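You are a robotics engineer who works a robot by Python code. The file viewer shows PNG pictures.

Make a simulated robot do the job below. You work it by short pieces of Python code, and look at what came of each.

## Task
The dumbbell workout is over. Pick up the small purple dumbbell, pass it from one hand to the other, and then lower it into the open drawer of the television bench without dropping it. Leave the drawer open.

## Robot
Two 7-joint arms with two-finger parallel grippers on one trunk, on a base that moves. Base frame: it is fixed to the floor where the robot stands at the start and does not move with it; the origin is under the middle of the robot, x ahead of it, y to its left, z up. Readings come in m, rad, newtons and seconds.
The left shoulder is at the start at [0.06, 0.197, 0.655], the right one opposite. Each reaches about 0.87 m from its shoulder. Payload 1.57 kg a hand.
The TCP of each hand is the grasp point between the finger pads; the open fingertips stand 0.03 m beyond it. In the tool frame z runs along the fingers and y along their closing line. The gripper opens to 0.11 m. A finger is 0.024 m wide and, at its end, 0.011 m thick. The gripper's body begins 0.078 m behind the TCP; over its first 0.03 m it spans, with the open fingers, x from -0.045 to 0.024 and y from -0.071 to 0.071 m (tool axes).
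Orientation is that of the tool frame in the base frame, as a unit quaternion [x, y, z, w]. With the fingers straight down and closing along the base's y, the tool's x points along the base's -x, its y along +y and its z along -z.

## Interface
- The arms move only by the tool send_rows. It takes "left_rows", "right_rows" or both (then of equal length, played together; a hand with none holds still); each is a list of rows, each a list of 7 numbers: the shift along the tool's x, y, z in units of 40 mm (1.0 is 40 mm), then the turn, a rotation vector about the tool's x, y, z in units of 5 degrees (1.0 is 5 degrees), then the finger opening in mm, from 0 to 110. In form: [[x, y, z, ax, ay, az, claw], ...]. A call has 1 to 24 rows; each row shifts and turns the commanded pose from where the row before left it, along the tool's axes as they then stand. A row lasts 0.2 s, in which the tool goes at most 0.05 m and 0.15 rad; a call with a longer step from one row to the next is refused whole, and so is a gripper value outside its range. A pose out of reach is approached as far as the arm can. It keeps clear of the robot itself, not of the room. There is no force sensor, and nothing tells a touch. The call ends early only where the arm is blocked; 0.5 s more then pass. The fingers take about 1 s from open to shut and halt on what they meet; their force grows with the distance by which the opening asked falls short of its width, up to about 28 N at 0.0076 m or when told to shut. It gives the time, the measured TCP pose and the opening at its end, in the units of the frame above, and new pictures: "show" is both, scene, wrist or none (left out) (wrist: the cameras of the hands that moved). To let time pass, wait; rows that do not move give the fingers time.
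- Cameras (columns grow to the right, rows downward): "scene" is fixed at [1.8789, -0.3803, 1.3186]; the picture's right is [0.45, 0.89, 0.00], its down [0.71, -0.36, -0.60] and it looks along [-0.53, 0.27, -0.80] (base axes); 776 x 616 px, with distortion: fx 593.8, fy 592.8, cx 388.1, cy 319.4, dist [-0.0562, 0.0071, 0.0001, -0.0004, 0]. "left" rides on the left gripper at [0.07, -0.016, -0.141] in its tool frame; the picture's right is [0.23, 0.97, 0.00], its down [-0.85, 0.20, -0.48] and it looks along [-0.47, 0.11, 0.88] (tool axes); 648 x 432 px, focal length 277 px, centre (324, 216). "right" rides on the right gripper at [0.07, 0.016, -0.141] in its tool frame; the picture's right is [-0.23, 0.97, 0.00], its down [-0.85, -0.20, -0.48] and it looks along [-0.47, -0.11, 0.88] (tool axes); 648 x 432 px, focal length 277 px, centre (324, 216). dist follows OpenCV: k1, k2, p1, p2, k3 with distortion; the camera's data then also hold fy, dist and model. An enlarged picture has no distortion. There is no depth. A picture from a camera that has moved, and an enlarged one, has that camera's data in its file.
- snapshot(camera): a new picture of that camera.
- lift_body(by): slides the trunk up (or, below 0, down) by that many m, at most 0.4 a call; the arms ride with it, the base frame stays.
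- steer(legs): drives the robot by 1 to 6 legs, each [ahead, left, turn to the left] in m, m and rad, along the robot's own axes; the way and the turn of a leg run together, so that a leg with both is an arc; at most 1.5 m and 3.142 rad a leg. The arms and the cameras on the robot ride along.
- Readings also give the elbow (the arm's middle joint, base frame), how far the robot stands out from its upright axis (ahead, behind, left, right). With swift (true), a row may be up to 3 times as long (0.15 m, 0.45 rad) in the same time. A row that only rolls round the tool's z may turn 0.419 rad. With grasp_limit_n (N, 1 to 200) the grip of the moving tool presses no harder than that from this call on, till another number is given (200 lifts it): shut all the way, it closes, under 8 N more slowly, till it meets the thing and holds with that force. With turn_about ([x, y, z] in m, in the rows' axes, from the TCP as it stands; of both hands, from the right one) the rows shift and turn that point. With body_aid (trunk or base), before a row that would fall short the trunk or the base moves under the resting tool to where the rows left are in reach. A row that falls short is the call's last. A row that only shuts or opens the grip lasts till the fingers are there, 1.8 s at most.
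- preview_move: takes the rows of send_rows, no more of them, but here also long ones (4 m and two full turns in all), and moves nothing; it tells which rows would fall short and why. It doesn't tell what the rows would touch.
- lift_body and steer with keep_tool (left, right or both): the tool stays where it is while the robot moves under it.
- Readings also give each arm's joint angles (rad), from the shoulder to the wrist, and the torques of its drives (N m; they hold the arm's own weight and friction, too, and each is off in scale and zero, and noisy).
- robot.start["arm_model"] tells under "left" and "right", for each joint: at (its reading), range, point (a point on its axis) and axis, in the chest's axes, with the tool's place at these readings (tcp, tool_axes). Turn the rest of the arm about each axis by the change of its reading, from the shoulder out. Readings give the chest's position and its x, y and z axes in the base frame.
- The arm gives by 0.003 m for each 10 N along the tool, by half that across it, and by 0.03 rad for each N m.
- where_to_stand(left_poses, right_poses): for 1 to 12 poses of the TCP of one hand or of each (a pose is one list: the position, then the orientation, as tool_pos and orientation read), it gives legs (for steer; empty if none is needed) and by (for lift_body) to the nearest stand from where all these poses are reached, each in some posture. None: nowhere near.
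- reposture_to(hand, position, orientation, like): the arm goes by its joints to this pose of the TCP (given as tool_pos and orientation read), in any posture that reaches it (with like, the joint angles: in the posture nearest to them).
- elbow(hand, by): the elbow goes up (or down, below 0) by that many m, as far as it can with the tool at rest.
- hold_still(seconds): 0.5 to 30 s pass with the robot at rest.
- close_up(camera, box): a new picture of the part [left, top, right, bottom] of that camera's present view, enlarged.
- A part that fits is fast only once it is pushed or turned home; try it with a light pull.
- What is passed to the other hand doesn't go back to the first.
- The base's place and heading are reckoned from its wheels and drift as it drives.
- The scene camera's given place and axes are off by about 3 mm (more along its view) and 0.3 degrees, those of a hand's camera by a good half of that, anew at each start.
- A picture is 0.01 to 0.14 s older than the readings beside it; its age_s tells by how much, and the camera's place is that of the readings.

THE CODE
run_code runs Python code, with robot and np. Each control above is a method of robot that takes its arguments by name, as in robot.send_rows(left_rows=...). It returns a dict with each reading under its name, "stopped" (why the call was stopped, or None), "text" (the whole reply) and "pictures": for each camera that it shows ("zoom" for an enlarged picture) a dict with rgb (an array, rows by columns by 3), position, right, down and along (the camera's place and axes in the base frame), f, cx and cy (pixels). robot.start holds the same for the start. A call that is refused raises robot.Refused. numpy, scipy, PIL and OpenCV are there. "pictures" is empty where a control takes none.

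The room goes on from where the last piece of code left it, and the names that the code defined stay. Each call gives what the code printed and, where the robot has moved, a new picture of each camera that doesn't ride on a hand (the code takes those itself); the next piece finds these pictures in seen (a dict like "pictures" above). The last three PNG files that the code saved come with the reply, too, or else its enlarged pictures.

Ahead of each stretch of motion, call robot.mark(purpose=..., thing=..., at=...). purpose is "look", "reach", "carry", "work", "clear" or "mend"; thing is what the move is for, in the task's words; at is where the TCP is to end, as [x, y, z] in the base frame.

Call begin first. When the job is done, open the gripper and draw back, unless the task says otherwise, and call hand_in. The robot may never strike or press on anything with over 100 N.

Request:
begin()

```text
The code runs in /workdir/runs/start0.
time: 0.0
left_tool_pos: [0.4931, 0.1542, 0.295]
left_orientation: [0.0, 1.0, 0.0, -0.001]
left_gripper_width: 0.1103
left_joint angles: [-0.143, 0.953, -0.051, 1.763, 0.101, 0.428, 0.021]
left_joint torques: [-0.94, -13.2, 0.32, -4.13, -0.07, 0.09, 0.14]
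left_elbow: [0.334, 0.1619, 0.8109]
right_tool_pos: [0.392, -0.2218, 0.2737]
right_orientation: [0.0, 1.0, 0.0, -0.002]
right_gripper_width: 0.1099
right_joint angles: [0.047, 0.888, -0.026, 2.149, 0.201, 0.105, -0.264]
right_joint torques: [-0.03, -14.05, -0.93, -2.4, -0.02, -0.11, -0.03]
right_elbow: [0.3247, -0.2139, 0.8217]
trunk travel left (down, up): [-0.15, 0.84]
robot x, y, heading: [-0.0053, 0.0023, 0.002]
stands out: [0.538, 0.326, 0.292, 0.296]
chest position: [0.0016, -0.0, 0.654]
chest axes: [[1.0, 0.0, -0.0026], [0.0, 1.0, 0.0003], [0.0026, -0.0003, 1.0]]
at 0 s; pictures: scene
```

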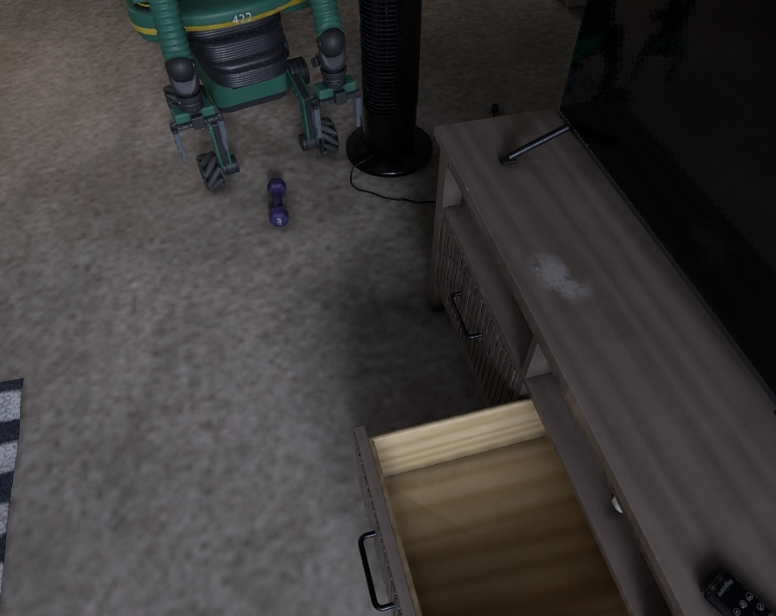

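```python
import numpy as np, cv2, json
from PIL import Image
print(robot.start.keys())
print({k:v for k,v in robot.start.items() if k not in('pictures','text')})
for k,v in robot.start['pictures'].items():
    print(k,{a:b for a,b in v.items() if a!='rgb'})
P={}
for c in ['left','right']:
    r=robot.snapshot(camera=c)
    P[c]=r['pictures'][c]
    print({a:b for a,b in P[c].items() if a!='rgb'})
    Image.fromarray(P[c]['rgb']).resize((1296,864),Image.LANCZOS).save(f'{c}0.png')
r=robot.close_up(camera='scene',box=[225,155,335,245])
Z0=r['pictures']['zoom']
print({a:b for a,b in Z0.items() if a!='rgb'},Z0['rgb'].shape)
Image.fromarray(Z0['rgb']).save('z0.png')
```

```text
dict_keys(['stopped', 'text', 'time', 'left_tool_pos', 'left_orientation', 'left_gripper_width', 'left_joint angles', 'left_joint torques', 'left_elbow', 'right_tool_pos', 'right_orientation', 'right_gripper_width', 'right_joint angles', 'right_joint torques', 'right_elbow', 'trunk travel left (down, up)', 'robot x, y, heading', 'stands out', 'chest position', 'chest axes', 'pictures', 'arm_model'])
{'stopped': None, 'time': 0.0, 'left_tool_pos': [0.4931, 0.1542, 0.295], 'left_orientation': [0.0, 1.0, 0.0, -0.001], 'left_gripper_width': 0.1103, 'left_joint angles': [-0.143, 0.953, -0.051, 1.763, 0.101, 0.428, 0.021], 'left_joint torques': [-0.94, -13.2, 0.32, -4.13, -0.07, 0.09, 0.14], 'left_elbow': [0.334, 0.1619, 0.8109], 'right_tool_pos': [0.392, -0.2218, 0.2737], 'right_orientation': [0.0, 1.0, 0.0, -0.002], 'right_gripper_width': 0.1099, 'right_joint angles': [0.047, 0.888, -0.026, 2.149, 0.201, 0.105, -0.264], 'right_joint torques': [-0.03, -14.05, -0.93, -2.4, -0.02, -0.11, -0.03], 'right_elbow': [0.3247, -0.2139, 0.8217], 'trunk travel left (down, up)': [-0.15, 0.84], 'robot x, y, heading': [-0.0053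, 0.0023, 0.002], 'stands out': [0.538, 0.326, 0.292, 0.296], 'chest position': [0.0016, -0.0, 0.654], 'chest axes': [[1.0, 0.0, -0.0026], [0.0, 1.0, 0.0003], [0.0026, -0.0003, 1.0]], 'arm_model': {'left': {'at': [-0.14242, 0.95225, -0.05149, 1.76261, 0.10071, 0.42761, 0.02077], 'range': [[-2.25147, 2.25147], [-0.31416, 2.70526], [-2.56563, 2.56563], [0.03491, 2.56563], [-2.86234, 2.86234], [-2.00713, 2.00713], [-3.00197, 3.00197]], 'point': [[0.0586, 0.1974, -0.0989], [0.0583, 0.1974, 0.0011], [0.1333, 0.1867, 0.0553], [0.329, 0.1604, 0.153], [0.4024, 0.1553, 0.0779], [0.4905, 0.1534, -0.1132], [0.4907, 0.1534, -0.1832]], 'axis': [[-0.0026, 0.0003, 1.0], [0.1419, 0.9899, 0.0], [-0.8049, 0.1154, -0.582], [0.112, 0.9928, 0.0419], [-0.4185, 0.0089, 0.9082], [0.0209, 0.9998, -0.0002], [-0.0042, 0.0003, 1.0]], 'slides': [False, False, False, False, False, False, False], 'tcp': [0.4915, 0.1534, -0.3562], 'tool_axes': [[-1.0, 0.0, -0.0042], [0.0, 1.0, -0.0003], [0.0042, -0.0003, -1.0]]}, 'right': {'at': [0.04712, 0.88907, -0.0267, 2.14833, 0.20054, 0.10489, -0.26354], 'range': [[-2.25147, 2.25147], [-0.31416, 2.70526], [-2.56563, 2.56563], [0.03491, 2.56563], [-2.86234, 2.86234], [-2.00713, 2.00713], [-3.00197, 3.00197]], 'point': [[0.0586, -0.197, -0.0988], [0.0583, -0.197, 0.0012], [0.1304, -0.2004, 0.0601], [0.3211, -0.2103, 0.17], [0.3667, -0.2152, 0.0754], [0.3888, -0.221, -0.1337], [0.3891, -0.221, -0.2037]], 'axis': [[0.0026, -0.0003, -1.0], [0.0472, 0.9989, -0.0002], [0.774, -0.0364, 0.6321], [0.064, 0.9977, -0.0209], [0.1052, -0.0276, -0.9941], [0.2605, 0.9655, 0.0008], [0.0041, -0.0003, -1.0]], 'slides': [False, False, False, False, False, False, False], 'tcp': [0.3898, -0.2211, -0.3767], 'tool_axes': [[-1.0, 0.0, -0.0041], [0.0, 1.0, -0.0003], [0.0041, -0.0003, -1.0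]]}}}
scene {'position': array([ 1.8789, -0.3803,  1.3186]), 'right': array([0.4531, 0.8915, 0.    ]), 'down': array([ 0.7139, -0.3628, -0.599 ]), 'along': array([-0.534 ,  0.2714, -0.8008]), 'f': 593.8, 'cx': 388.1, 'cy': 319.4, 'fy': 592.8, 'dist': array([-0.0562,  0.0071,  0.0001, -0.0004,  0.    ]), 'model': 'radial', 'age_s': 0.095}
right {'position': array([ 0.3219, -0.2052,  0.4152]), 'right': array([2.294e-01, 9.733e-01, 2.000e-04]), 'down': array([ 0.8554, -0.2016,  0.477 ]), 'along': array([ 0.4643, -0.1093, -0.8789]), 'f': 277.4, 'cx': 324.0, 'cy': 216.0, 'age_s': 0.021}
left {'position': array([0.4225, 0.1379, 0.4354]), 'right': array([-0.2263,  0.9741,  0.0012]), 'down': array([0.8562, 0.1983, 0.4771]), 'along': array([ 0.4645,  0.1089, -0.8788]), 'f': 277.4, 'cx': 324.0, 'cy': 216.0, 'age_s': 0.046}
{'position': array([0.4225, 0.1379, 0.4354]), 'right': array([-0.2263,  0.9741,  0.0012]), 'down': array([0.8562, 0.1983, 0.4771]), 'along': array([ 0.4645,  0.1089, -0.8788]), 'f': 277.4, 'cx': 324.0, 'cy': 216.0, 'age_s': 0.046}
{'position': array([ 0.3219, -0.2052,  0.4152]), 'right': array([2.294e-01, 9.733e-01, 2.000e-04]), 'down': array([ 0.8554, -0.2016,  0.477 ]), 'along': array([ 0.4643, -0.1093, -0.8789]), 'f': 277.4, 'cx': 324.0, 'cy': 216.0, 'age_s': 0.021}
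{'position': array([ 1.8789, -0.3803,  1.3186]), 'right': array([0.4531, 0.8915, 0.    ]), 'down': array([ 0.7139, -0.3628, -0.599 ]), 'along': array([-0.534 ,  0.2714, -0.8008]), 'f': 3997.2, 'cx': 1120.1, 'cy': 1117.7, 'age_s': 0.095} (616, 776, 3)
at 0 s; pictures: left0.png, right0.png, z0.png
```

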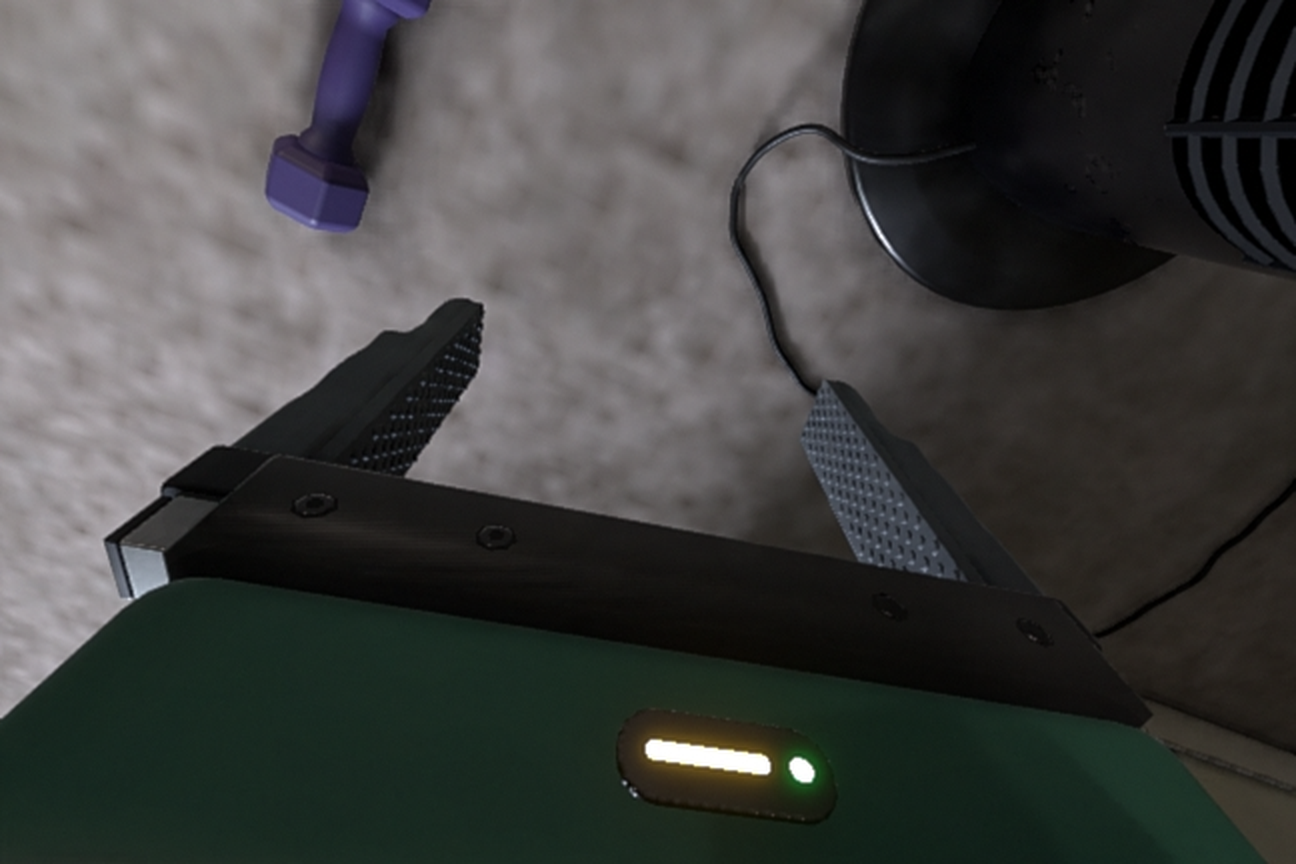

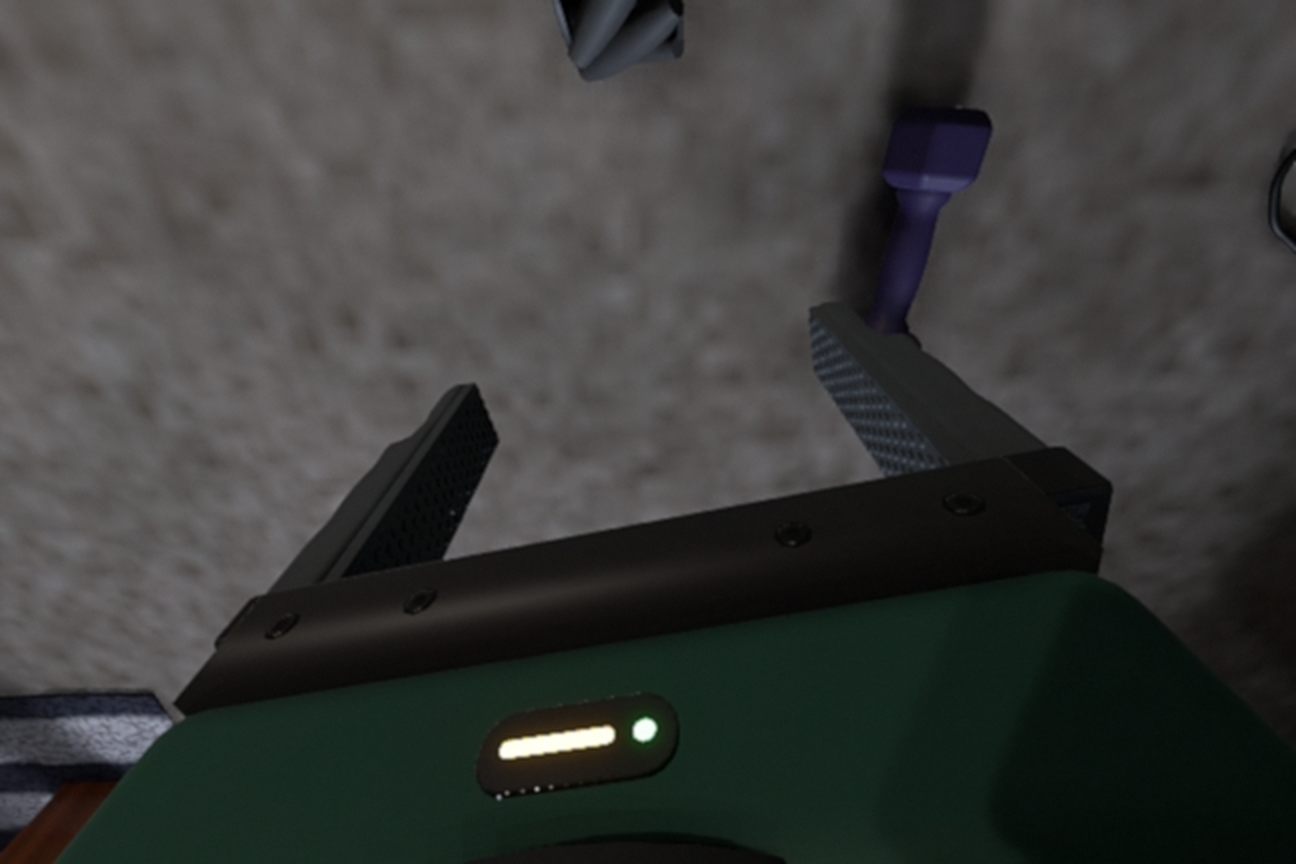

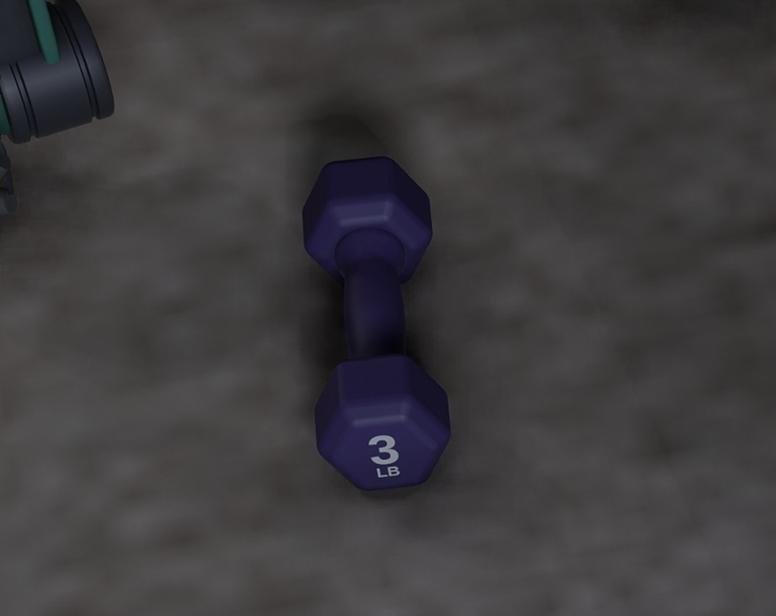

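```python
S0=robot.start['pictures']['scene']
def ray(c,u,v):
    if 'dist' in c and c.get('dist') is not None:
        K=np.array([[c['f'],0,c['cx']],[0,c.get('fy',c['f']),c['cy']],[0,0,1.]])
        x,y=cv2.undistortPoints(np.array([[[u,v]]],float),K,np.array(c['dist']))[0,0]
    else:
        x=(u-c['cx'])/c['f']; y=(v-c['cy'])/c.get('fy',c['f'])
    d=np.array(c['along'])+x*np.array(c['right'])+y*np.array(c['down'])
    return np.array(c['position']),d/np.linalg.norm(d)
def onz(c,u,v,z):
    p,d=ray(c,u,v); return p+d*(z-p[2])/d[2]
def proj(c,X):
    X=np.atleast_2d(X)-np.array(c['position'])
    z=X@np.array(c['along']); x=X@np.array(c['right'])/z; y=X@np.array(c['down'])/z
    if 'dist' in c and c.get('dist') is not None:
        k1,k2,p1,p2,k3=c['dist']; r2=x*x+y*y; s=1+k1*r2+k2*r2**2+k3*r2**3
        x,y=x*s+2*p1*x*y+p2*(r2+2*x*x), y*s+p1*(r2+2*y*y)+2*p2*x*y
    return np.stack([c['cx']+c['f']*x,c['cy']+c.get('fy',c['f'])*y],-1)
def tri(*rs):
    A=np.zeros((3,3));b=np.zeros(3)
    for p,d in rs:
        M=np.eye(3)-np.outer(d,d);A+=M;b+=M@p
    X=np.linalg.solve(A,b)
    return X,[np.linalg.norm(np.cross(X-p,d)) for p,d in rs]
def zoom(cam,box,name=None,gamma=1.0):
    r=robot.close_up(camera=cam,box=box); z=r['pictures']['zoom']
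    if name:
        im=(255*(z['rgb']/255.)**gamma).astype(np.uint8)
        Image.fromarray(im).save(name)
    return z
ZL=zoom('left',[90,0,270,120],'zl.png',0.7)
ZR=zoom('right',[380,40,590,180],'zr.png',0.6)
ZD=zoom('scene',[340,340,700,616],'zd.png',0.7)
print(onz(Z0,385,445,0.03),onz(Z0,368,235,0.03))
for z in (ZL,ZR,ZD): print({a:b for a,b in z.items() if a!='rgb'},z['rgb'].shape)
```

```text
[ 0.52130688 -0.07010042  0.03      ] [ 0.38139217 -0.02606719  0.03      ]
{'position': array([0.4225, 0.1379, 0.4354]), 'right': array([-0.2263,  0.9741,  0.0012]), 'down': array([0.8562, 0.1983, 0.4771]), 'along': array([ 0.4645,  0.1089, -0.8788]), 'f': 998.5, 'cx': 842.4, 'cy': 777.6, 'age_s': 0.046} (432, 648, 3)
{'position': array([ 0.3219, -0.2052,  0.4152]), 'right': array([2.294e-01, 9.733e-01, 2.000e-04]), 'down': array([ 0.8554, -0.2016,  0.477 ]), 'along': array([ 0.4643, -0.1093, -0.8789]), 'f': 855.9, 'cx': -172.8, 'cy': 543.1, 'age_s': 0.021} (432, 648, 3)
{'position': array([ 1.8789, -0.3803,  1.3186]), 'right': array([0.4531, 0.8915, 0.    ]), 'down': array([ 0.7139, -0.3628, -0.599 ]), 'along': array([-0.534 ,  0.2714, -0.8008]), 'f': 1244.7, 'cx': 102.0, 'cy': -34.7, 'age_s': 0.095} (616, 776, 3)
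at 0 s; pictures: zl.png, zr.png, zd.png
```

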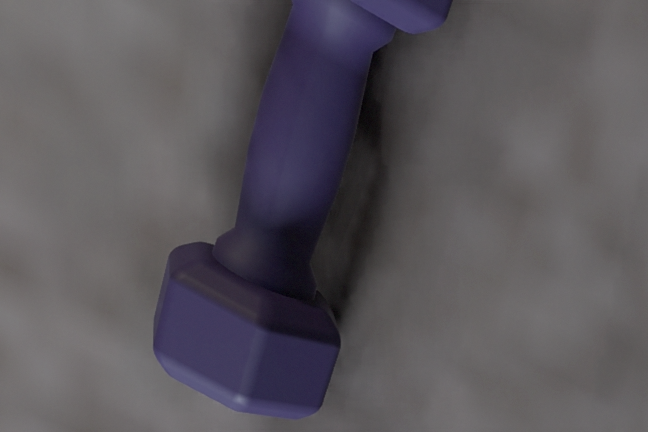

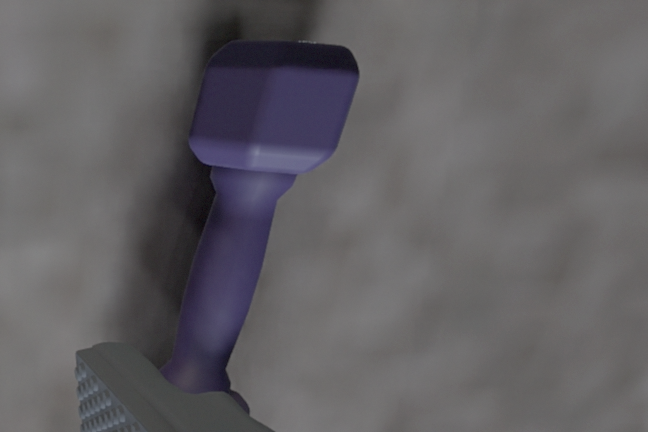

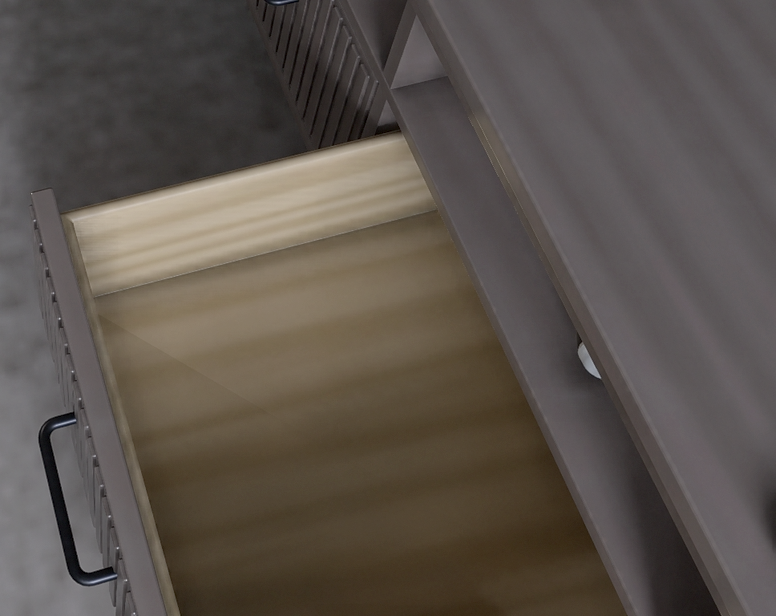

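```python
im=(255*(S0['rgb']/255.)**0.6).astype(np.uint8)
Image.fromarray(im).resize((1552,1232),Image.LANCZOS).save('s0.png')
# axis points
A=dict(
 neck_near=[ray(Z0,371,262),ray(ZR,250,182),ray(ZL,343,20)],
 neck_far=[ray(ZR,198,385),ray(ZL,266,262)])
for k,v in A.items(): print(k,tri(*v))
def purple(z):
    a=cv2.GaussianBlur(z['rgb'].astype(np.float32),(0,0),1.0)
    return (a[...,2]+1)/(a[...,1]+1)
ims=[]
for z in (Z0,ZL,ZR):
    p=purple(z); m=(p>1.3).astype(np.uint8)*255
    ims.append(cv2.resize(m,(648,432)))
Image.fromarray(np.hstack(ims)).save('m.png')
```

```text
neck_near (array([ 0.39929331, -0.03589258,  0.02711609]), [np.float64(0.004918577352525158), np.float64(0.004918243845388709), np.float64(0.00046448659388531626)])
neck_far (array([ 0.48094764, -0.06458721,  0.02813032]), [np.float64(0.0032579253068625315), np.float64(0.0032579253068625367)])
at 0 s; pictures: s0.png, m.png
```

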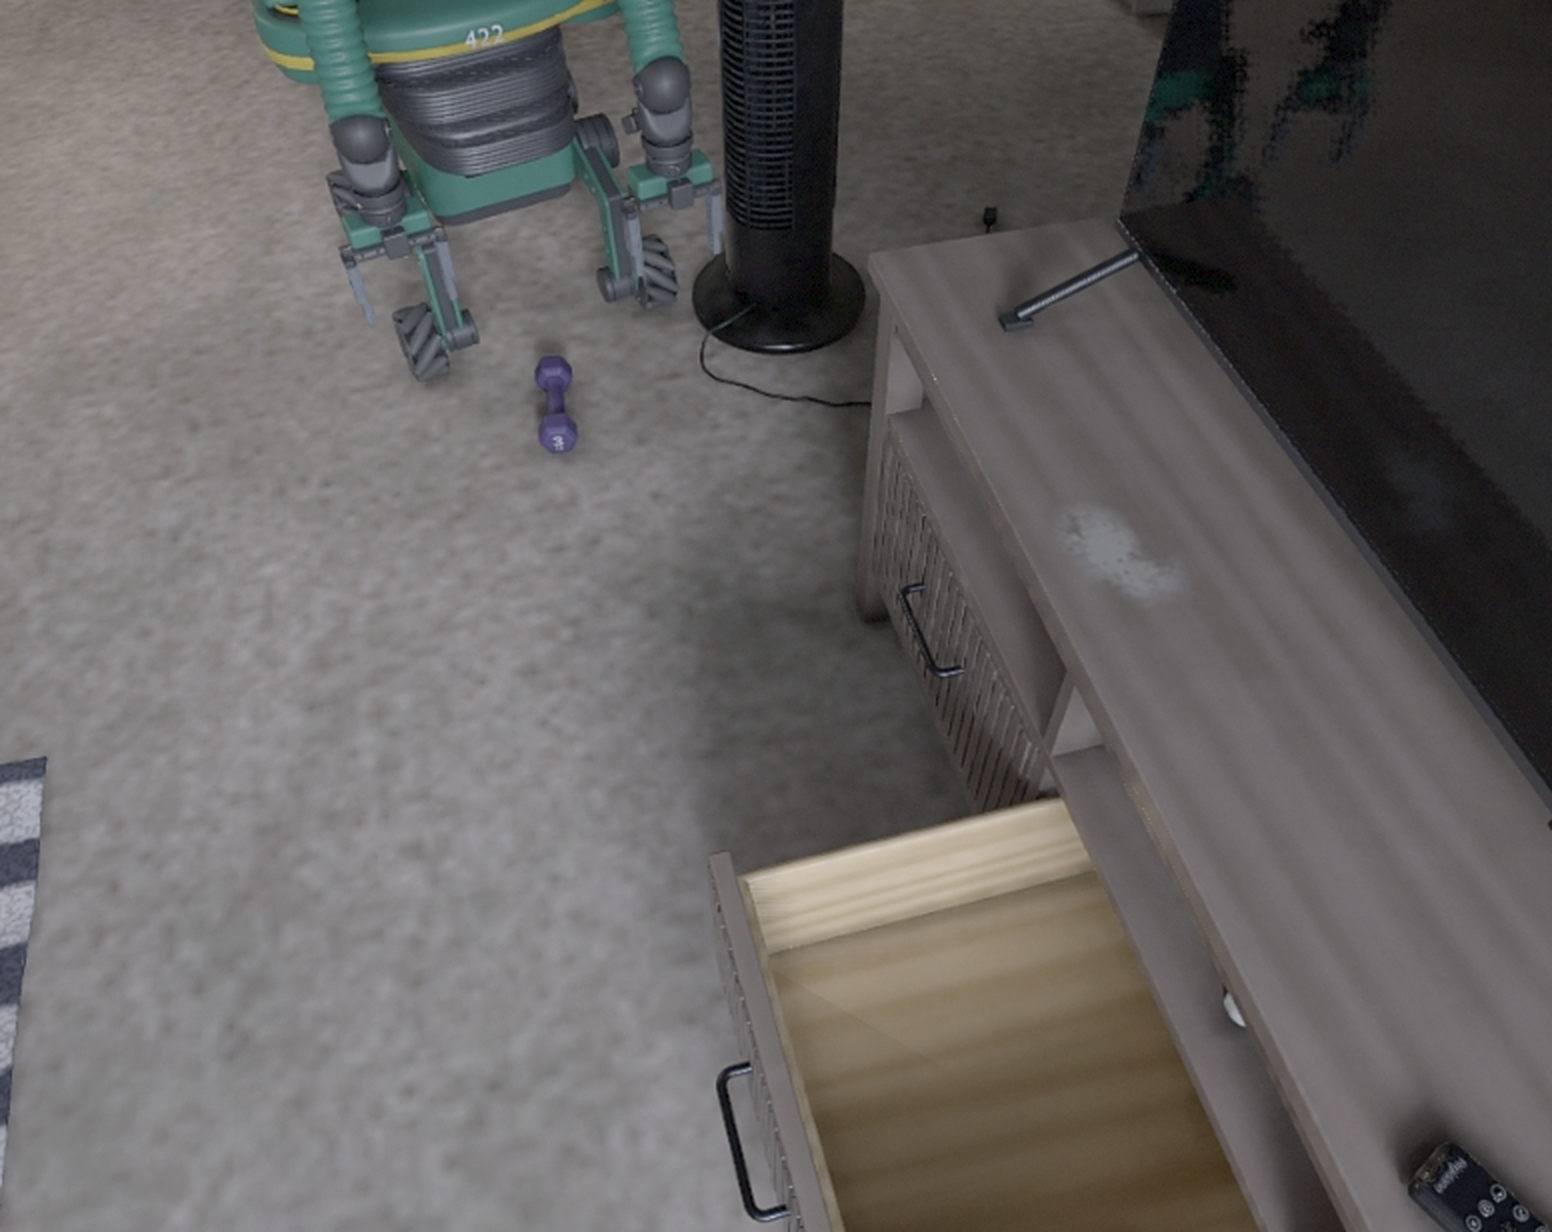

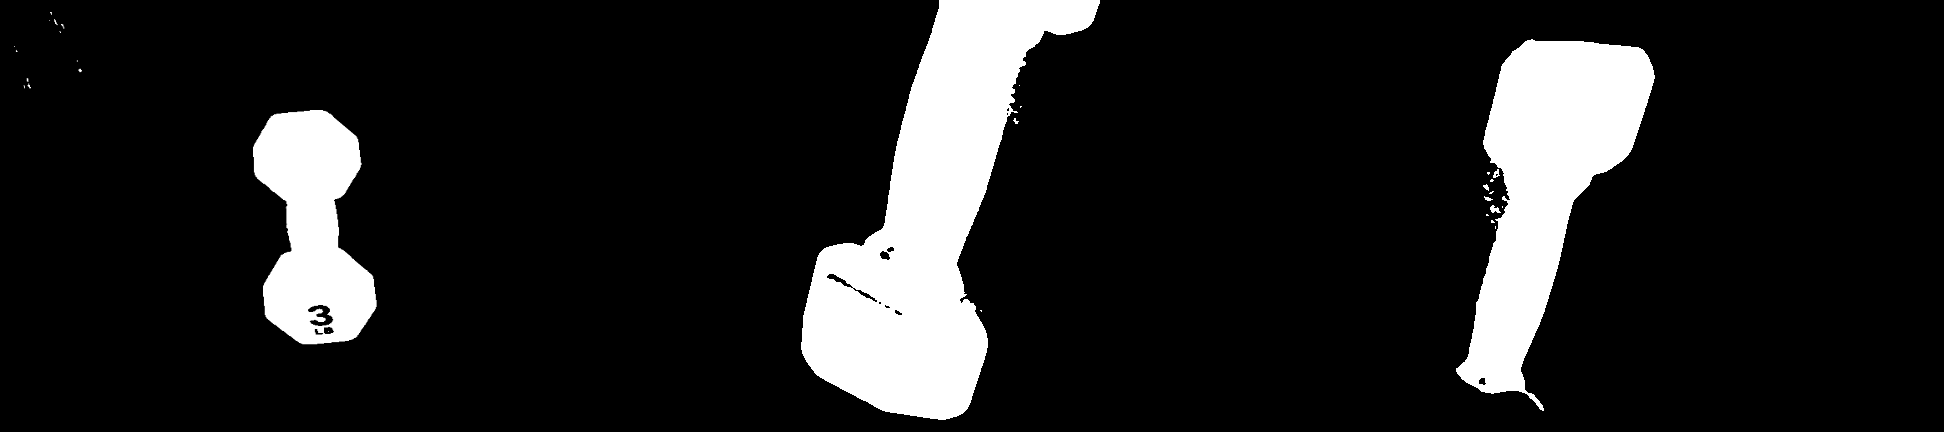

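```python
from scipy.optimize import minimize, least_squares
from scipy.spatial.transform import Rotation as Rot
from scipy import ndimage as ndi
def parts(q):
    Rh,L,h,c,r0,r1,rc=q
    out=[]
    a=np.arange(6)*np.pi/3
    b=np.arange(24)*np.pi/12
    for s in(-1,1):
        pts=[]
        for x,r in((L,Rh-c),(L-c,Rh),(L-h+c,Rh),(L-h,Rh-c)):
            pts.append(np.c_[np.full(6,s*x),r*np.cos(a),r*np.sin(a)])
        out.append(np.vstack(pts))
    l=L-h
    xs=np.array([0,.25,.5,.75,(l-.006)/l,1])*l
    rs=r0+(r1-r0)*(xs/(l-.006))**2; rs[-1]=rc
    for s in(-1,1):
        for i in range(5):
            out.append(np.vstack([np.c_[np.full(24,s*xs[j]),rs[j]*np.cos(b),rs[j]*np.sin(b)] for j in(i,i+1)]))
    return out
def render(cam,q,C,R,off=(0,0),shape=None):
    H,W=cam['rgb'].shape[:2]
    m=np.zeros((H,W),np.uint8)
    for p in parts(q):
        uv=proj(cam,p@R.T+C)+off
        hull=cv2.convexHull(np.round(uv*16).astype(np.int32))
        cv2.fillConvexPoly(m,hull,255,cv2.LINE_AA,4)
    return m/255.
def mask(z,t=1.3):
    m=purple(z)>t
    m=ndi.binary_opening(m,iterations=3); m=ndi.binary_fill_holes(m)
    l,n=ndi.label(m); k=np.argmax(np.bincount(l.ravel())[1:])+1
    return l==k
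cams=[Z0,ZL,ZR]; Ms=[mask(z,1.33) for z in cams]
Ws=[np.ones(m.shape) for m in Ms]; Ws[2][345:,:]=0
Mb=[cv2.GaussianBlur(m.astype(np.float32),(0,0),2.5) for m in Ms]
def res(x):
    q=x[3:10]/1000; C=np.array([x[0]/1000,x[1]/1000,q[0]*0.866]); R=Rot.from_euler('z',x[2],degrees=True).as_matrix()
    r=[]
    for i,(c,m,w) in enumerate(zip(cams,Mb,Ws)):
        off=x[10+2*i:12+2*i]
        dist=np.linalg.norm(C-c['position'])
        rr=cv2.GaussianBlur(render(c,q,C,R,off*1e-3*c['f']/dist).astype(np.float32),(0,0),2.5)
        r.append(((rr-m)*w)[::3,::3].ravel())
    r.append(x[10:]/np.array([8,8,2.5,2.5,2.5,2.5])*1.5)
    return np.concatenate(r)
x0=np.array([440,-50,-19,33,92,42,7,14,12,17,0,0,0,0,0,0.])
def jac(x):
    r0=res(x); return np.stack([(res(x+0.3*e)-res(x-0.3*e))/0.6 for e in np.eye(len(x))],1)
s=least_squares(res,x0,jac,max_nfev=40)
print(np.round(s.x,1),s.cost)
x=s.x; Q=x[3:10]/1000; C0=np.array([x[0]/1000,x[1]/1000,Q[0]*.866]); R0=Rot.from_euler('z',x[2],degrees=True).as_matrix()
ims=[]
for i,c in enumerate(cams):
    m=render(c,Q,C0,R0,x[10+2*i:12+2*i]*1e-3*c['f']/np.linalg.norm(C0-c['position']))
    im=(255*(c['rgb']/255.)**.6).astype(np.uint8).copy()
    cs,_=cv2.findContours((m>.5).astype(np.uint8),cv2.RETR_LIST,cv2.CHAIN_APPROX_NONE); cv2.drawContours(im,cs,-1,(255,255,0),1)
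    ims.append(cv2.resize(im,(int(im.shape[1]*432/im.shape[0]),432)))
Image.fromarray(np.hstack(ims)).save('m.png')
```

```text
[439.1 -52.1 -17.6  30.7  92.2  44.    7.9  13.7  12.5  20.5   6.9  -4.6
   2.   -1.8  -2.3   2.7] 38.76260557074409
at 0 s; pictures: m.png
```

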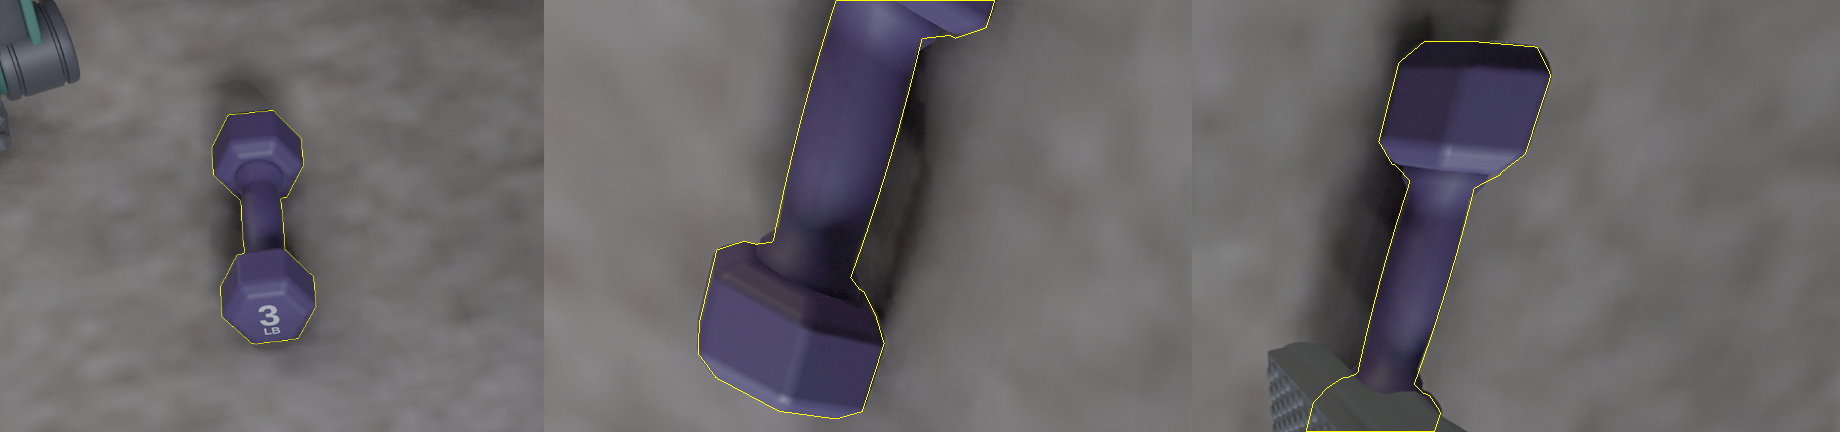

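```python
ZA=zoom('scene',[380,110,560,330],'za.png',0.55)
ZB=zoom('scene',[470,330,590,450],'zb.png',0.6)
ZC=zoom('scene',[335,410,435,500],'zc.png',0.6)
for z in (ZA,ZB,ZC): print({a:b for a,b in z.items() if a in('f','cx','cy')},z['rgb'].shape)
```

```text
{'f': 1639.4, 'cx': 158.8, 'cy': 586.1} (616, 776, 3)
{'f': 3010.0, 'cx': -336.6, 'cy': -53.9} (616, 776, 3)
{'f': 4016.3, 'cx': 408.7, 'cy': -614.6} (616, 776, 3)
at 0 s; pictures: za.png, zb.png, zc.png
```

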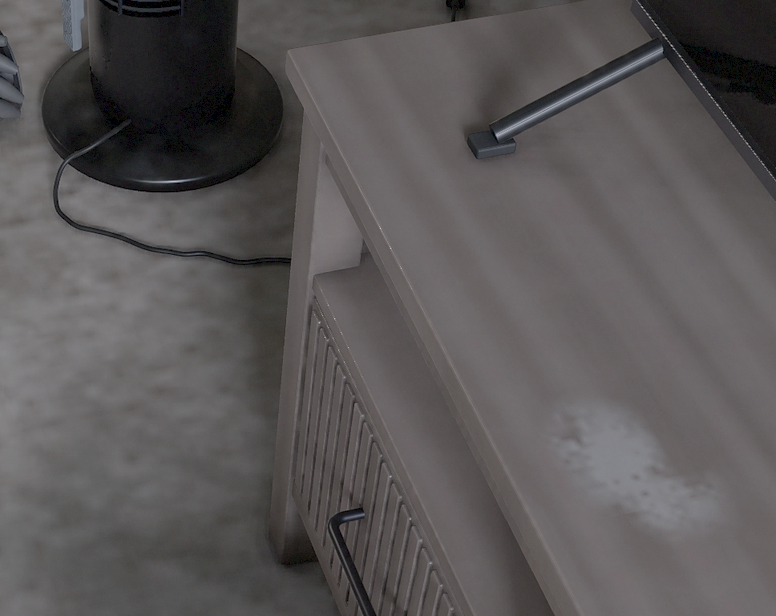

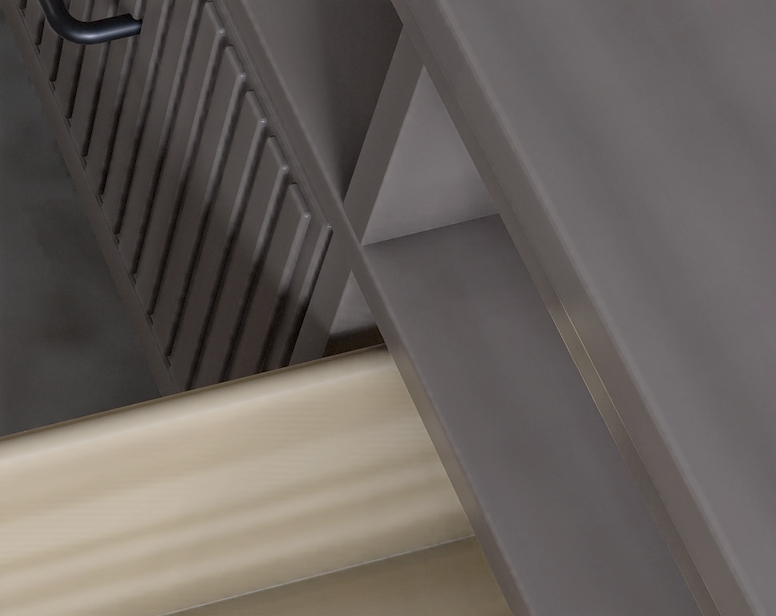

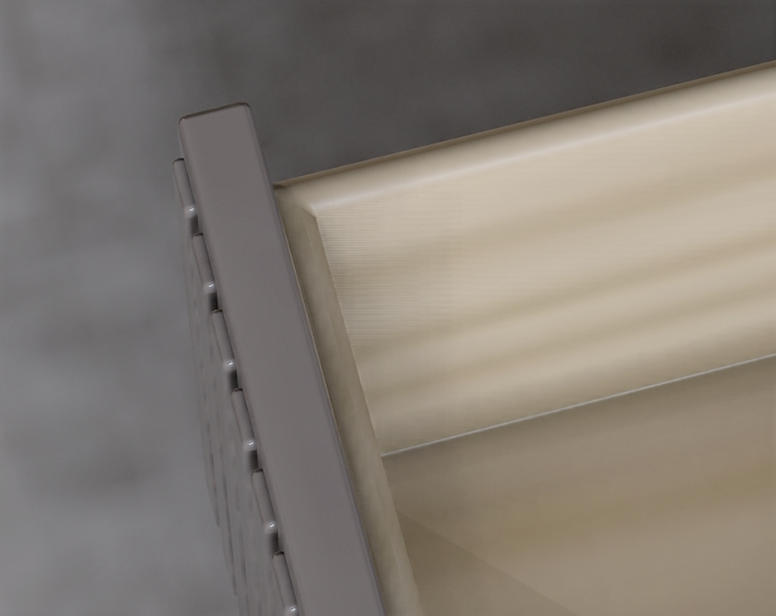

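```python
np.set_printoptions(precision=4,suppress=True)
leg=onz(ZA,279,563,0); print('leg front inner corner',leg, onz(ZA,268,535,0))
# direction of bench from the top front edge
a=onz(ZA,290,52,0.5); b=onz(ZB,776,577,0.5); u=(b-a)/np.linalg.norm(b-a); print('dir',u,np.degrees(np.arctan2(u[1],u[0])))
a=onz(ZA,314,277,0.5); b=onz(ZB,523,600,0.5); u2=(b-a)/np.linalg.norm(b-a); print('dir',u2,np.degrees(np.arctan2(u2[1],u2[0])))
a=onz(ZC,384,455,0.2); b=onz(ZB,472,537,0.2); u3=(b-a)/np.linalg.norm(b-a); print('dir',u3,np.degrees(np.arctan2(u3[1],u3[0])))
n=np.array([-u[1],u[0],0])
def onplane(c,uu,v,p0,nn):
    p,d=ray(c,uu,v); return p+d*((p0-p)@nn)/(d@nn)
for name,c,uv in [('shelf left',ZA,(314,277)),('top corner',ZA,(290,52)),('shelf/divider',ZB,(362,245)),('closed drawer top right',ZB,(335,222)),('side top at front plane',ZB,(386,346)),('closed drawer bottom',ZA,(294,492)),('closed drawer top left',ZA,(311,305))]:
    print(name,onplane(c,*uv,leg,n))
div=onplane(ZB,362,245,leg,n)
for off in (0.012,0.02,0.028):
    p0=div+u*off
    print(off,'side top',onplane(ZC,316,214,p0,u),onplane(ZB,395,368,p0,u),'floor',onplane(ZC,384,455,p0,u),onplane(ZB,472,537,p0,u))
print('front top', onplane(ZC,181,118,div,u),onplane(ZC,248,103,div,u))
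print('fan',onz(ZA,43,105,0.01),onz(ZA,285,105,0.01),onz(ZA,165,191,0.0))
print('rug',onz(S0,23,379,0),onz(S0,0,600,0))
print('cord',onz(ZA,56,200,0),onz(ZA,150,248,0),onz(ZA,290,260,0))
print('wheels',onz(S0,215,187,0),onz(S0,330,152,0))
```

```text
leg front inner corner [1.0288 0.1886 0.    ] [ 0.992   0.1964 -0.    ]
dir [ 0.9806 -0.1962  0.    ] -11.316137778725068
dir [ 0.9782 -0.2078  0.    ] -11.996282607869041
dir [0.2091 0.9779 0.    ] 77.93003153223816
shelf left [1.0443 0.1855 0.4011]
top corner [0.9537 0.2037 0.5513]
shelf/divider [1.4938 0.0956 0.393 ]
closed drawer top right [1.4758 0.0992 0.3798]
side top at front plane [1.5239 0.0896 0.3725]
closed drawer bottom [1.0484 0.1847 0.1346]
closed drawer top left [1.0439 0.1856 0.3698]
0.012 side top [ 1.4489 -0.1898  0.3178] [1.5104 0.1173 0.3116] floor [ 1.4524 -0.172   0.1372] [1.5251 0.1912 0.1247]
0.02 side top [ 1.4564 -0.1931  0.3352] [1.5168 0.1087 0.3291] floor [ 1.4599 -0.1757  0.1578] [1.5313 0.1813 0.1455]
0.028 side top [ 1.4639 -0.1964  0.3527] [1.5232 0.1    0.3467] floor [ 1.4673 -0.1793  0.1784] [1.5375 0.1713 0.1663]
front top [ 1.4308 -0.2189  0.3691] [ 1.4343 -0.2013  0.368 ]
fan [0.2552 0.279  0.01  ] [0.3953 0.5545 0.01  ] [0.4641 0.3473 0.    ]
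rug [ 0.7393 -0.8783  0.    ] [ 1.2879 -0.9949  0.    ]
cord [0.4188 0.2212 0.    ] [0.5478 0.2845 0.    ] [0.6414 0.4223 0.    ]
wheels [ 0.2402 -0.1996  0.    ] [0.246  0.2191 0.    ]
at 0 s; pictures: none, as the robot has not moved
```

```python
from scipy.spatial.transform import Slerp
DOWN=Rot.from_quat([0,1,0,0])
def Rz(a): return Rot.from_euler('z',a,degrees=True)
def Rx(a): return Rot.from_euler('x',a,degrees=True)
def Ry(a): return Rot.from_euler('y',a,degrees=True)
def pose(r,h): return np.array(r[h+'_tool_pos']),Rot.from_quat(r[h+'_orientation'])
def rows_from(p0,path):
    p,R=p0; out=[]
    for q,S,g in path:
        d=R.inv().apply(q-p)/0.04; w=np.degrees((R.inv()*S).as_rotvec())/5
        out.append([float(v) for v in (*d,*w,g)]); p,R=q,S
    return out
cmd={h:pose(robot.start,h) for h in('left','right')}
d0=R0[:,0]
Rg=Rz(-17.6)*DOWN
G=C0+0.0145*d0+[0,0,0.0095]
r=robot.preview_move(right_rows=rows_from(cmd['right'],[(G+[0,0,.09],Rg,60),(G,Rg,60),(G+[0,0,.3],Rg,0)]))
print(r['text'])
H=np.array([0.42,0.0,0.50])
RR=Rx(60)*DOWN; RL=Rx(-60)*DOWN
print(RR.apply([0,0,1]),RL.apply([0,0,1]))
for sep in (0.029,0.024,0.01):
    pr=H+[sep/2,0,0]-RR.apply([0,0,.0095]); pl=H-[sep/2,0,0]-RL.apply([0,0,.0095])
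    pathR=[(np.array([0.43,-0.1,0.45]),DOWN,25),(pr,RR,25),(pr,RR,25),(pr,RR,25)]
    pathL=[(np.array([0.43,0.17,0.47]),DOWN,110),(pl-RL.apply([0,0,.1]),RL,70),(pl,RL,70),(pl,RL,25)]
    r=robot.preview_move(right_rows=rows_from(cmd['right'],pathR),left_rows=rows_from(cmd['left'],pathL))
    print(sep,r['text'])
print(r.keys())
```

```text
every row is in reach
[ 0.     0.866 -0.5  ] [ 0.    -0.866 -0.5  ]
0.029 every row is in reach
0.024 every row is in reach
0.01 every row is in reach
dict_keys(['stopped', 'text', 'every row is in reach', 'pictures'])
at 0 s; pictures: scene
```

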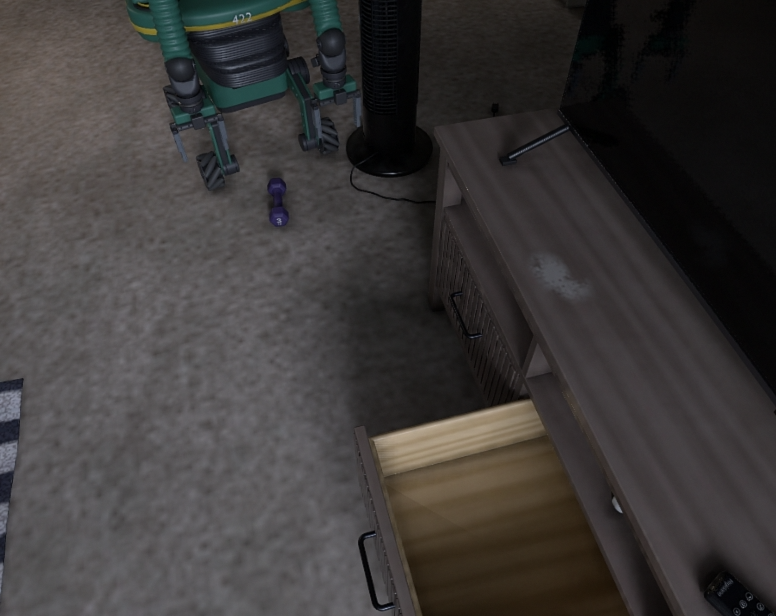

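```python
from math import comb
def bez(ctrl,s):
    n=len(ctrl)-1
    return sum(comb(n,i)*s**i*(1-s)**(n-i)*np.array(c,float) for i,c in enumerate(ctrl))
def ease(t): return t*t*(3-2*t)
def curve(p0,ctrl,R1,g0,g1,n,rot=(0,1),grip=(0,1)):
    """n poses along a Bezier from pose p0, by arc length with soft start and stop"""
    ctrl=[p0[0]]+list(ctrl)
    ss=np.linspace(0,1,300); pts=np.array([bez(ctrl,s) for s in ss])
    L=np.r_[0,np.cumsum(np.linalg.norm(np.diff(pts,axis=0),axis=1))]+1e-9*ss
    sl=Slerp([0,1],Rot.concatenate([p0[1],R1])); out=[]
    for i in range(1,n+1):
        t=i/n; e=ease(t)
        s=np.interp(e*L[-1],L,ss)
        k=ease(np.clip((t-rot[0])/(rot[1]-rot[0]),0,1)); kg=np.clip((t-grip[0])/(grip[1]-grip[0]),0,1)
        out.append((bez(ctrl,s),sl(k),g0+(g1-g0)*kg))
    return out
def steps(rows):
    a=np.array(rows); return round(np.linalg.norm(a[:,:3],axis=1).max()*.04,4),round(np.radians(np.linalg.norm(a[:,3:6],axis=1).max()*5),3)
last=robot.start
def go(left=None,right=None,check=True,**kw):
    global last
    a={}
    if left: a['left_rows']=rows_from(cmd['left'],left)
    if right: a['right_rows']=rows_from(cmd['right'],right)
    print('steps',{k:steps(v) for k,v in a.items()})
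    if check:
        t=robot.preview_move(**a)['text']
        if 'every row is in reach' not in t:
            print('NOT SENT',t); return None
    r=robot.send_rows(**a,**kw); last=r
    if left: cmd['left']=left[-1][:2]
    if right: cmd['right']=right[-1][:2]
    print(r['text'])
    for h in cmd:
        p,R=pose(r,h); print(h,'off mm',(p-cmd[h][0])*1000,'deg',np.degrees((R*cmd[h][1].inv()).as_rotvec()))
    return r
def save(c,name,g=0.7,k=2):
    im=(255*(c['rgb']/255.)**g).astype(np.uint8)
    Image.fromarray(im).resize((im.shape[1]*k,im.shape[0]*k),Image.LANCZOS).save(name)
pre=G+[0,0,0.075]
robot.mark(purpose='reach',thing='small purple dumbbell',at=G.tolist())
path=curve(cmd['right'],[np.array([pre[0],pre[1]-0.01,0.22]),pre],Rg,110,64,10,rot=(0,.9),grip=(0,.8))
r=go(right=path,show='wrist')
W1=robot.snapshot(camera='right')['pictures']['right']; save(W1,'w1.png')
```

```text
steps {'right_rows': (np.float64(0.0377), np.float64(0.051))}
time: 3.0
left_tool_pos: [0.4935, 0.1543, 0.2945]
left_orientation: [0.0, 1.0, 0.0, -0.001]
left_gripper_width: 0.1103
left_joint angles: [-0.143, 0.955, -0.052, 1.759, 0.101, 0.429, 0.021]
left_joint torques: [-0.96, -13.14, 0.17, -4.19, -0.08, 0.09, 0.15]
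left_elbow: [0.334, 0.1619, 0.8109]
right_tool_pos: [0.4517, -0.0548, 0.1138]
right_orientation: [0.152, 0.988, -0.001, 0.0]
right_gripper_width: 0.0642
right_joint angles: [-0.45, 1.471, -0.122, 1.452, 0.508, 0.244, 0.248]
right_joint torques: [-0.28, -16.83, -1.76, -2.96, -0.04, -0.04, 0.03]
right_elbow: [0.3458, -0.0632, 0.6504]
right joints allow a turn about the tool's z of: [0.0, -4.538]
trunk travel left (down, up): [-0.15, 0.84]
robot x, y, heading: [-0.0053, 0.0023, 0.002]
stands out: [0.539, 0.326, 0.292, 0.296]
chest position: [0.0017, 0.0005, 0.654]
chest axes: [[1.0, 0.0, -0.0027], [0.0, 1.0, -0.0005], [0.0027, 0.0005, 1.0]]
left off mm [ 0.4  0.1 -0.5] deg [0. 0. 0.]
right off mm [-1.1806  1.6622  2.7094] deg [-0.1133  0.0175  0.1077]
at 3 s; pictures: scene, w1.png
```

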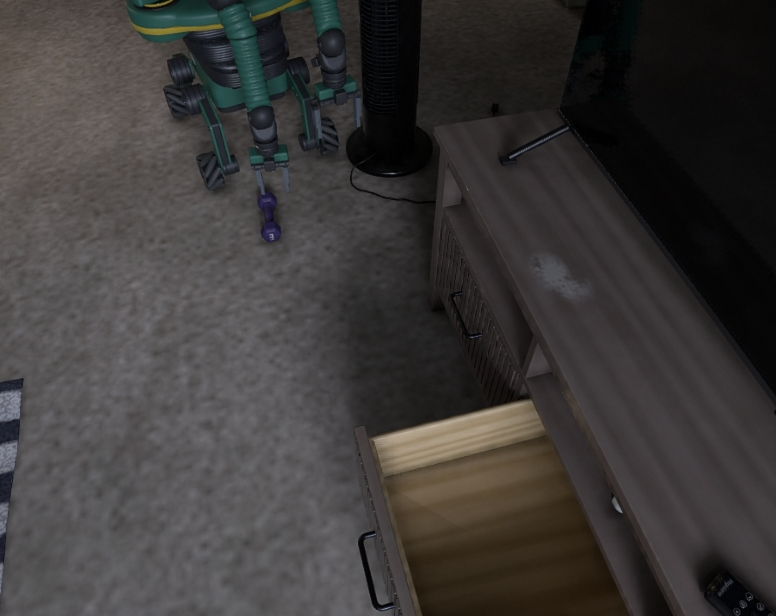

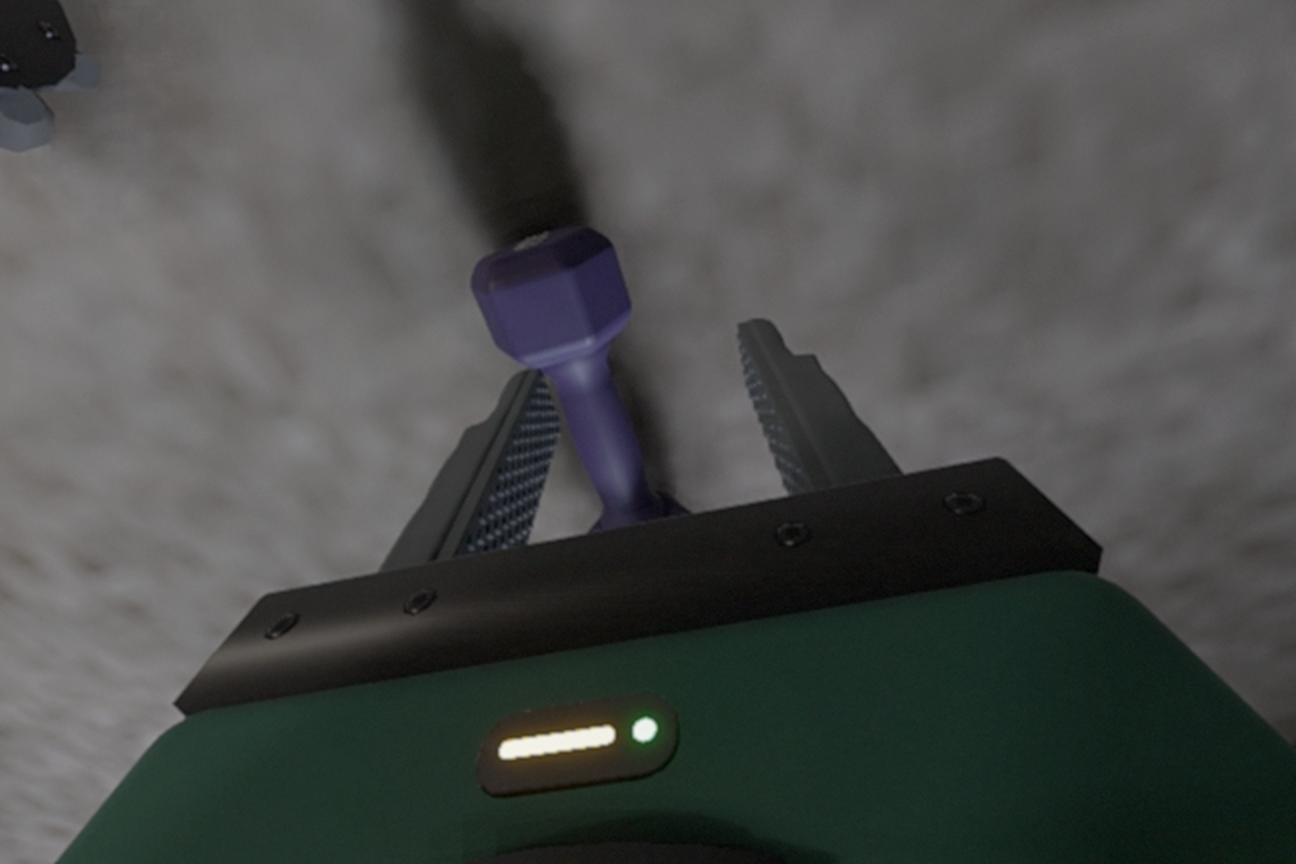

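```python
Z1=zoom('scene',[215,165,325,255],'z1.png',0.6)
ZR1=zoom('right',[200,100,410,270],'zr1.png',0.6)
ZL1=zoom('left',[0,0,300,200],'zl1.png',0.6)
def fitpose(cams,Ws,x0,sig,th=1.33):
    Mb=[cv2.GaussianBlur(mask(z,th).astype(np.float32),(0,0),3) for z in cams]
    def res(x):
        C=np.array([x[0]/1000,x[1]/1000,Q[0]*0.866]); R=Rz(x[2]).as_matrix(); r=[]
        for i,(c,m,w) in enumerate(zip(cams,Mb,Ws)):
            off=x[3+2*i:5+2*i]*1e-3*c['f']/np.linalg.norm(C-c['position'])
            rr=cv2.GaussianBlur(render(c,Q,C,R,off).astype(np.float32),(0,0),3)
            r.append(((rr-m)*w)[::3,::3].ravel())
        r.append(x[3:]/np.repeat(sig,2)*1.5)
        return np.concatenate(r)
    x0=np.r_[x0,np.zeros(2*len(cams))]
    s=least_squares(res,x0,lambda x:np.stack([(res(x+0.3*e)-res(x-0.3*e))/0.6 for e in np.eye(len(x))],1),max_nfev=60)
    return s
print(onz(Z1,385,460,0.03),onz(Z1,358,260,0.03))
s=fitpose([Z1],[1],[475,-90,-17],[0.01]); print('scene alone',s.x,s.cost)
s=fitpose([Z0],[1],[440,-50,-17],[0.01]); print('scene alone before',s.x,s.cost)
```

```text
[ 0.5576 -0.1164  0.03  ] [ 0.4265 -0.0819  0.03  ]
scene alone [486.9805 -92.275  -14.8871   0.       0.    ] 17.674480207452508
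scene alone before [436.0217 -43.9028 -17.5996   0.      -0.    ] 2.8390768708767675
at 3 s; pictures: z1.png, zr1.png, zl1.png
```

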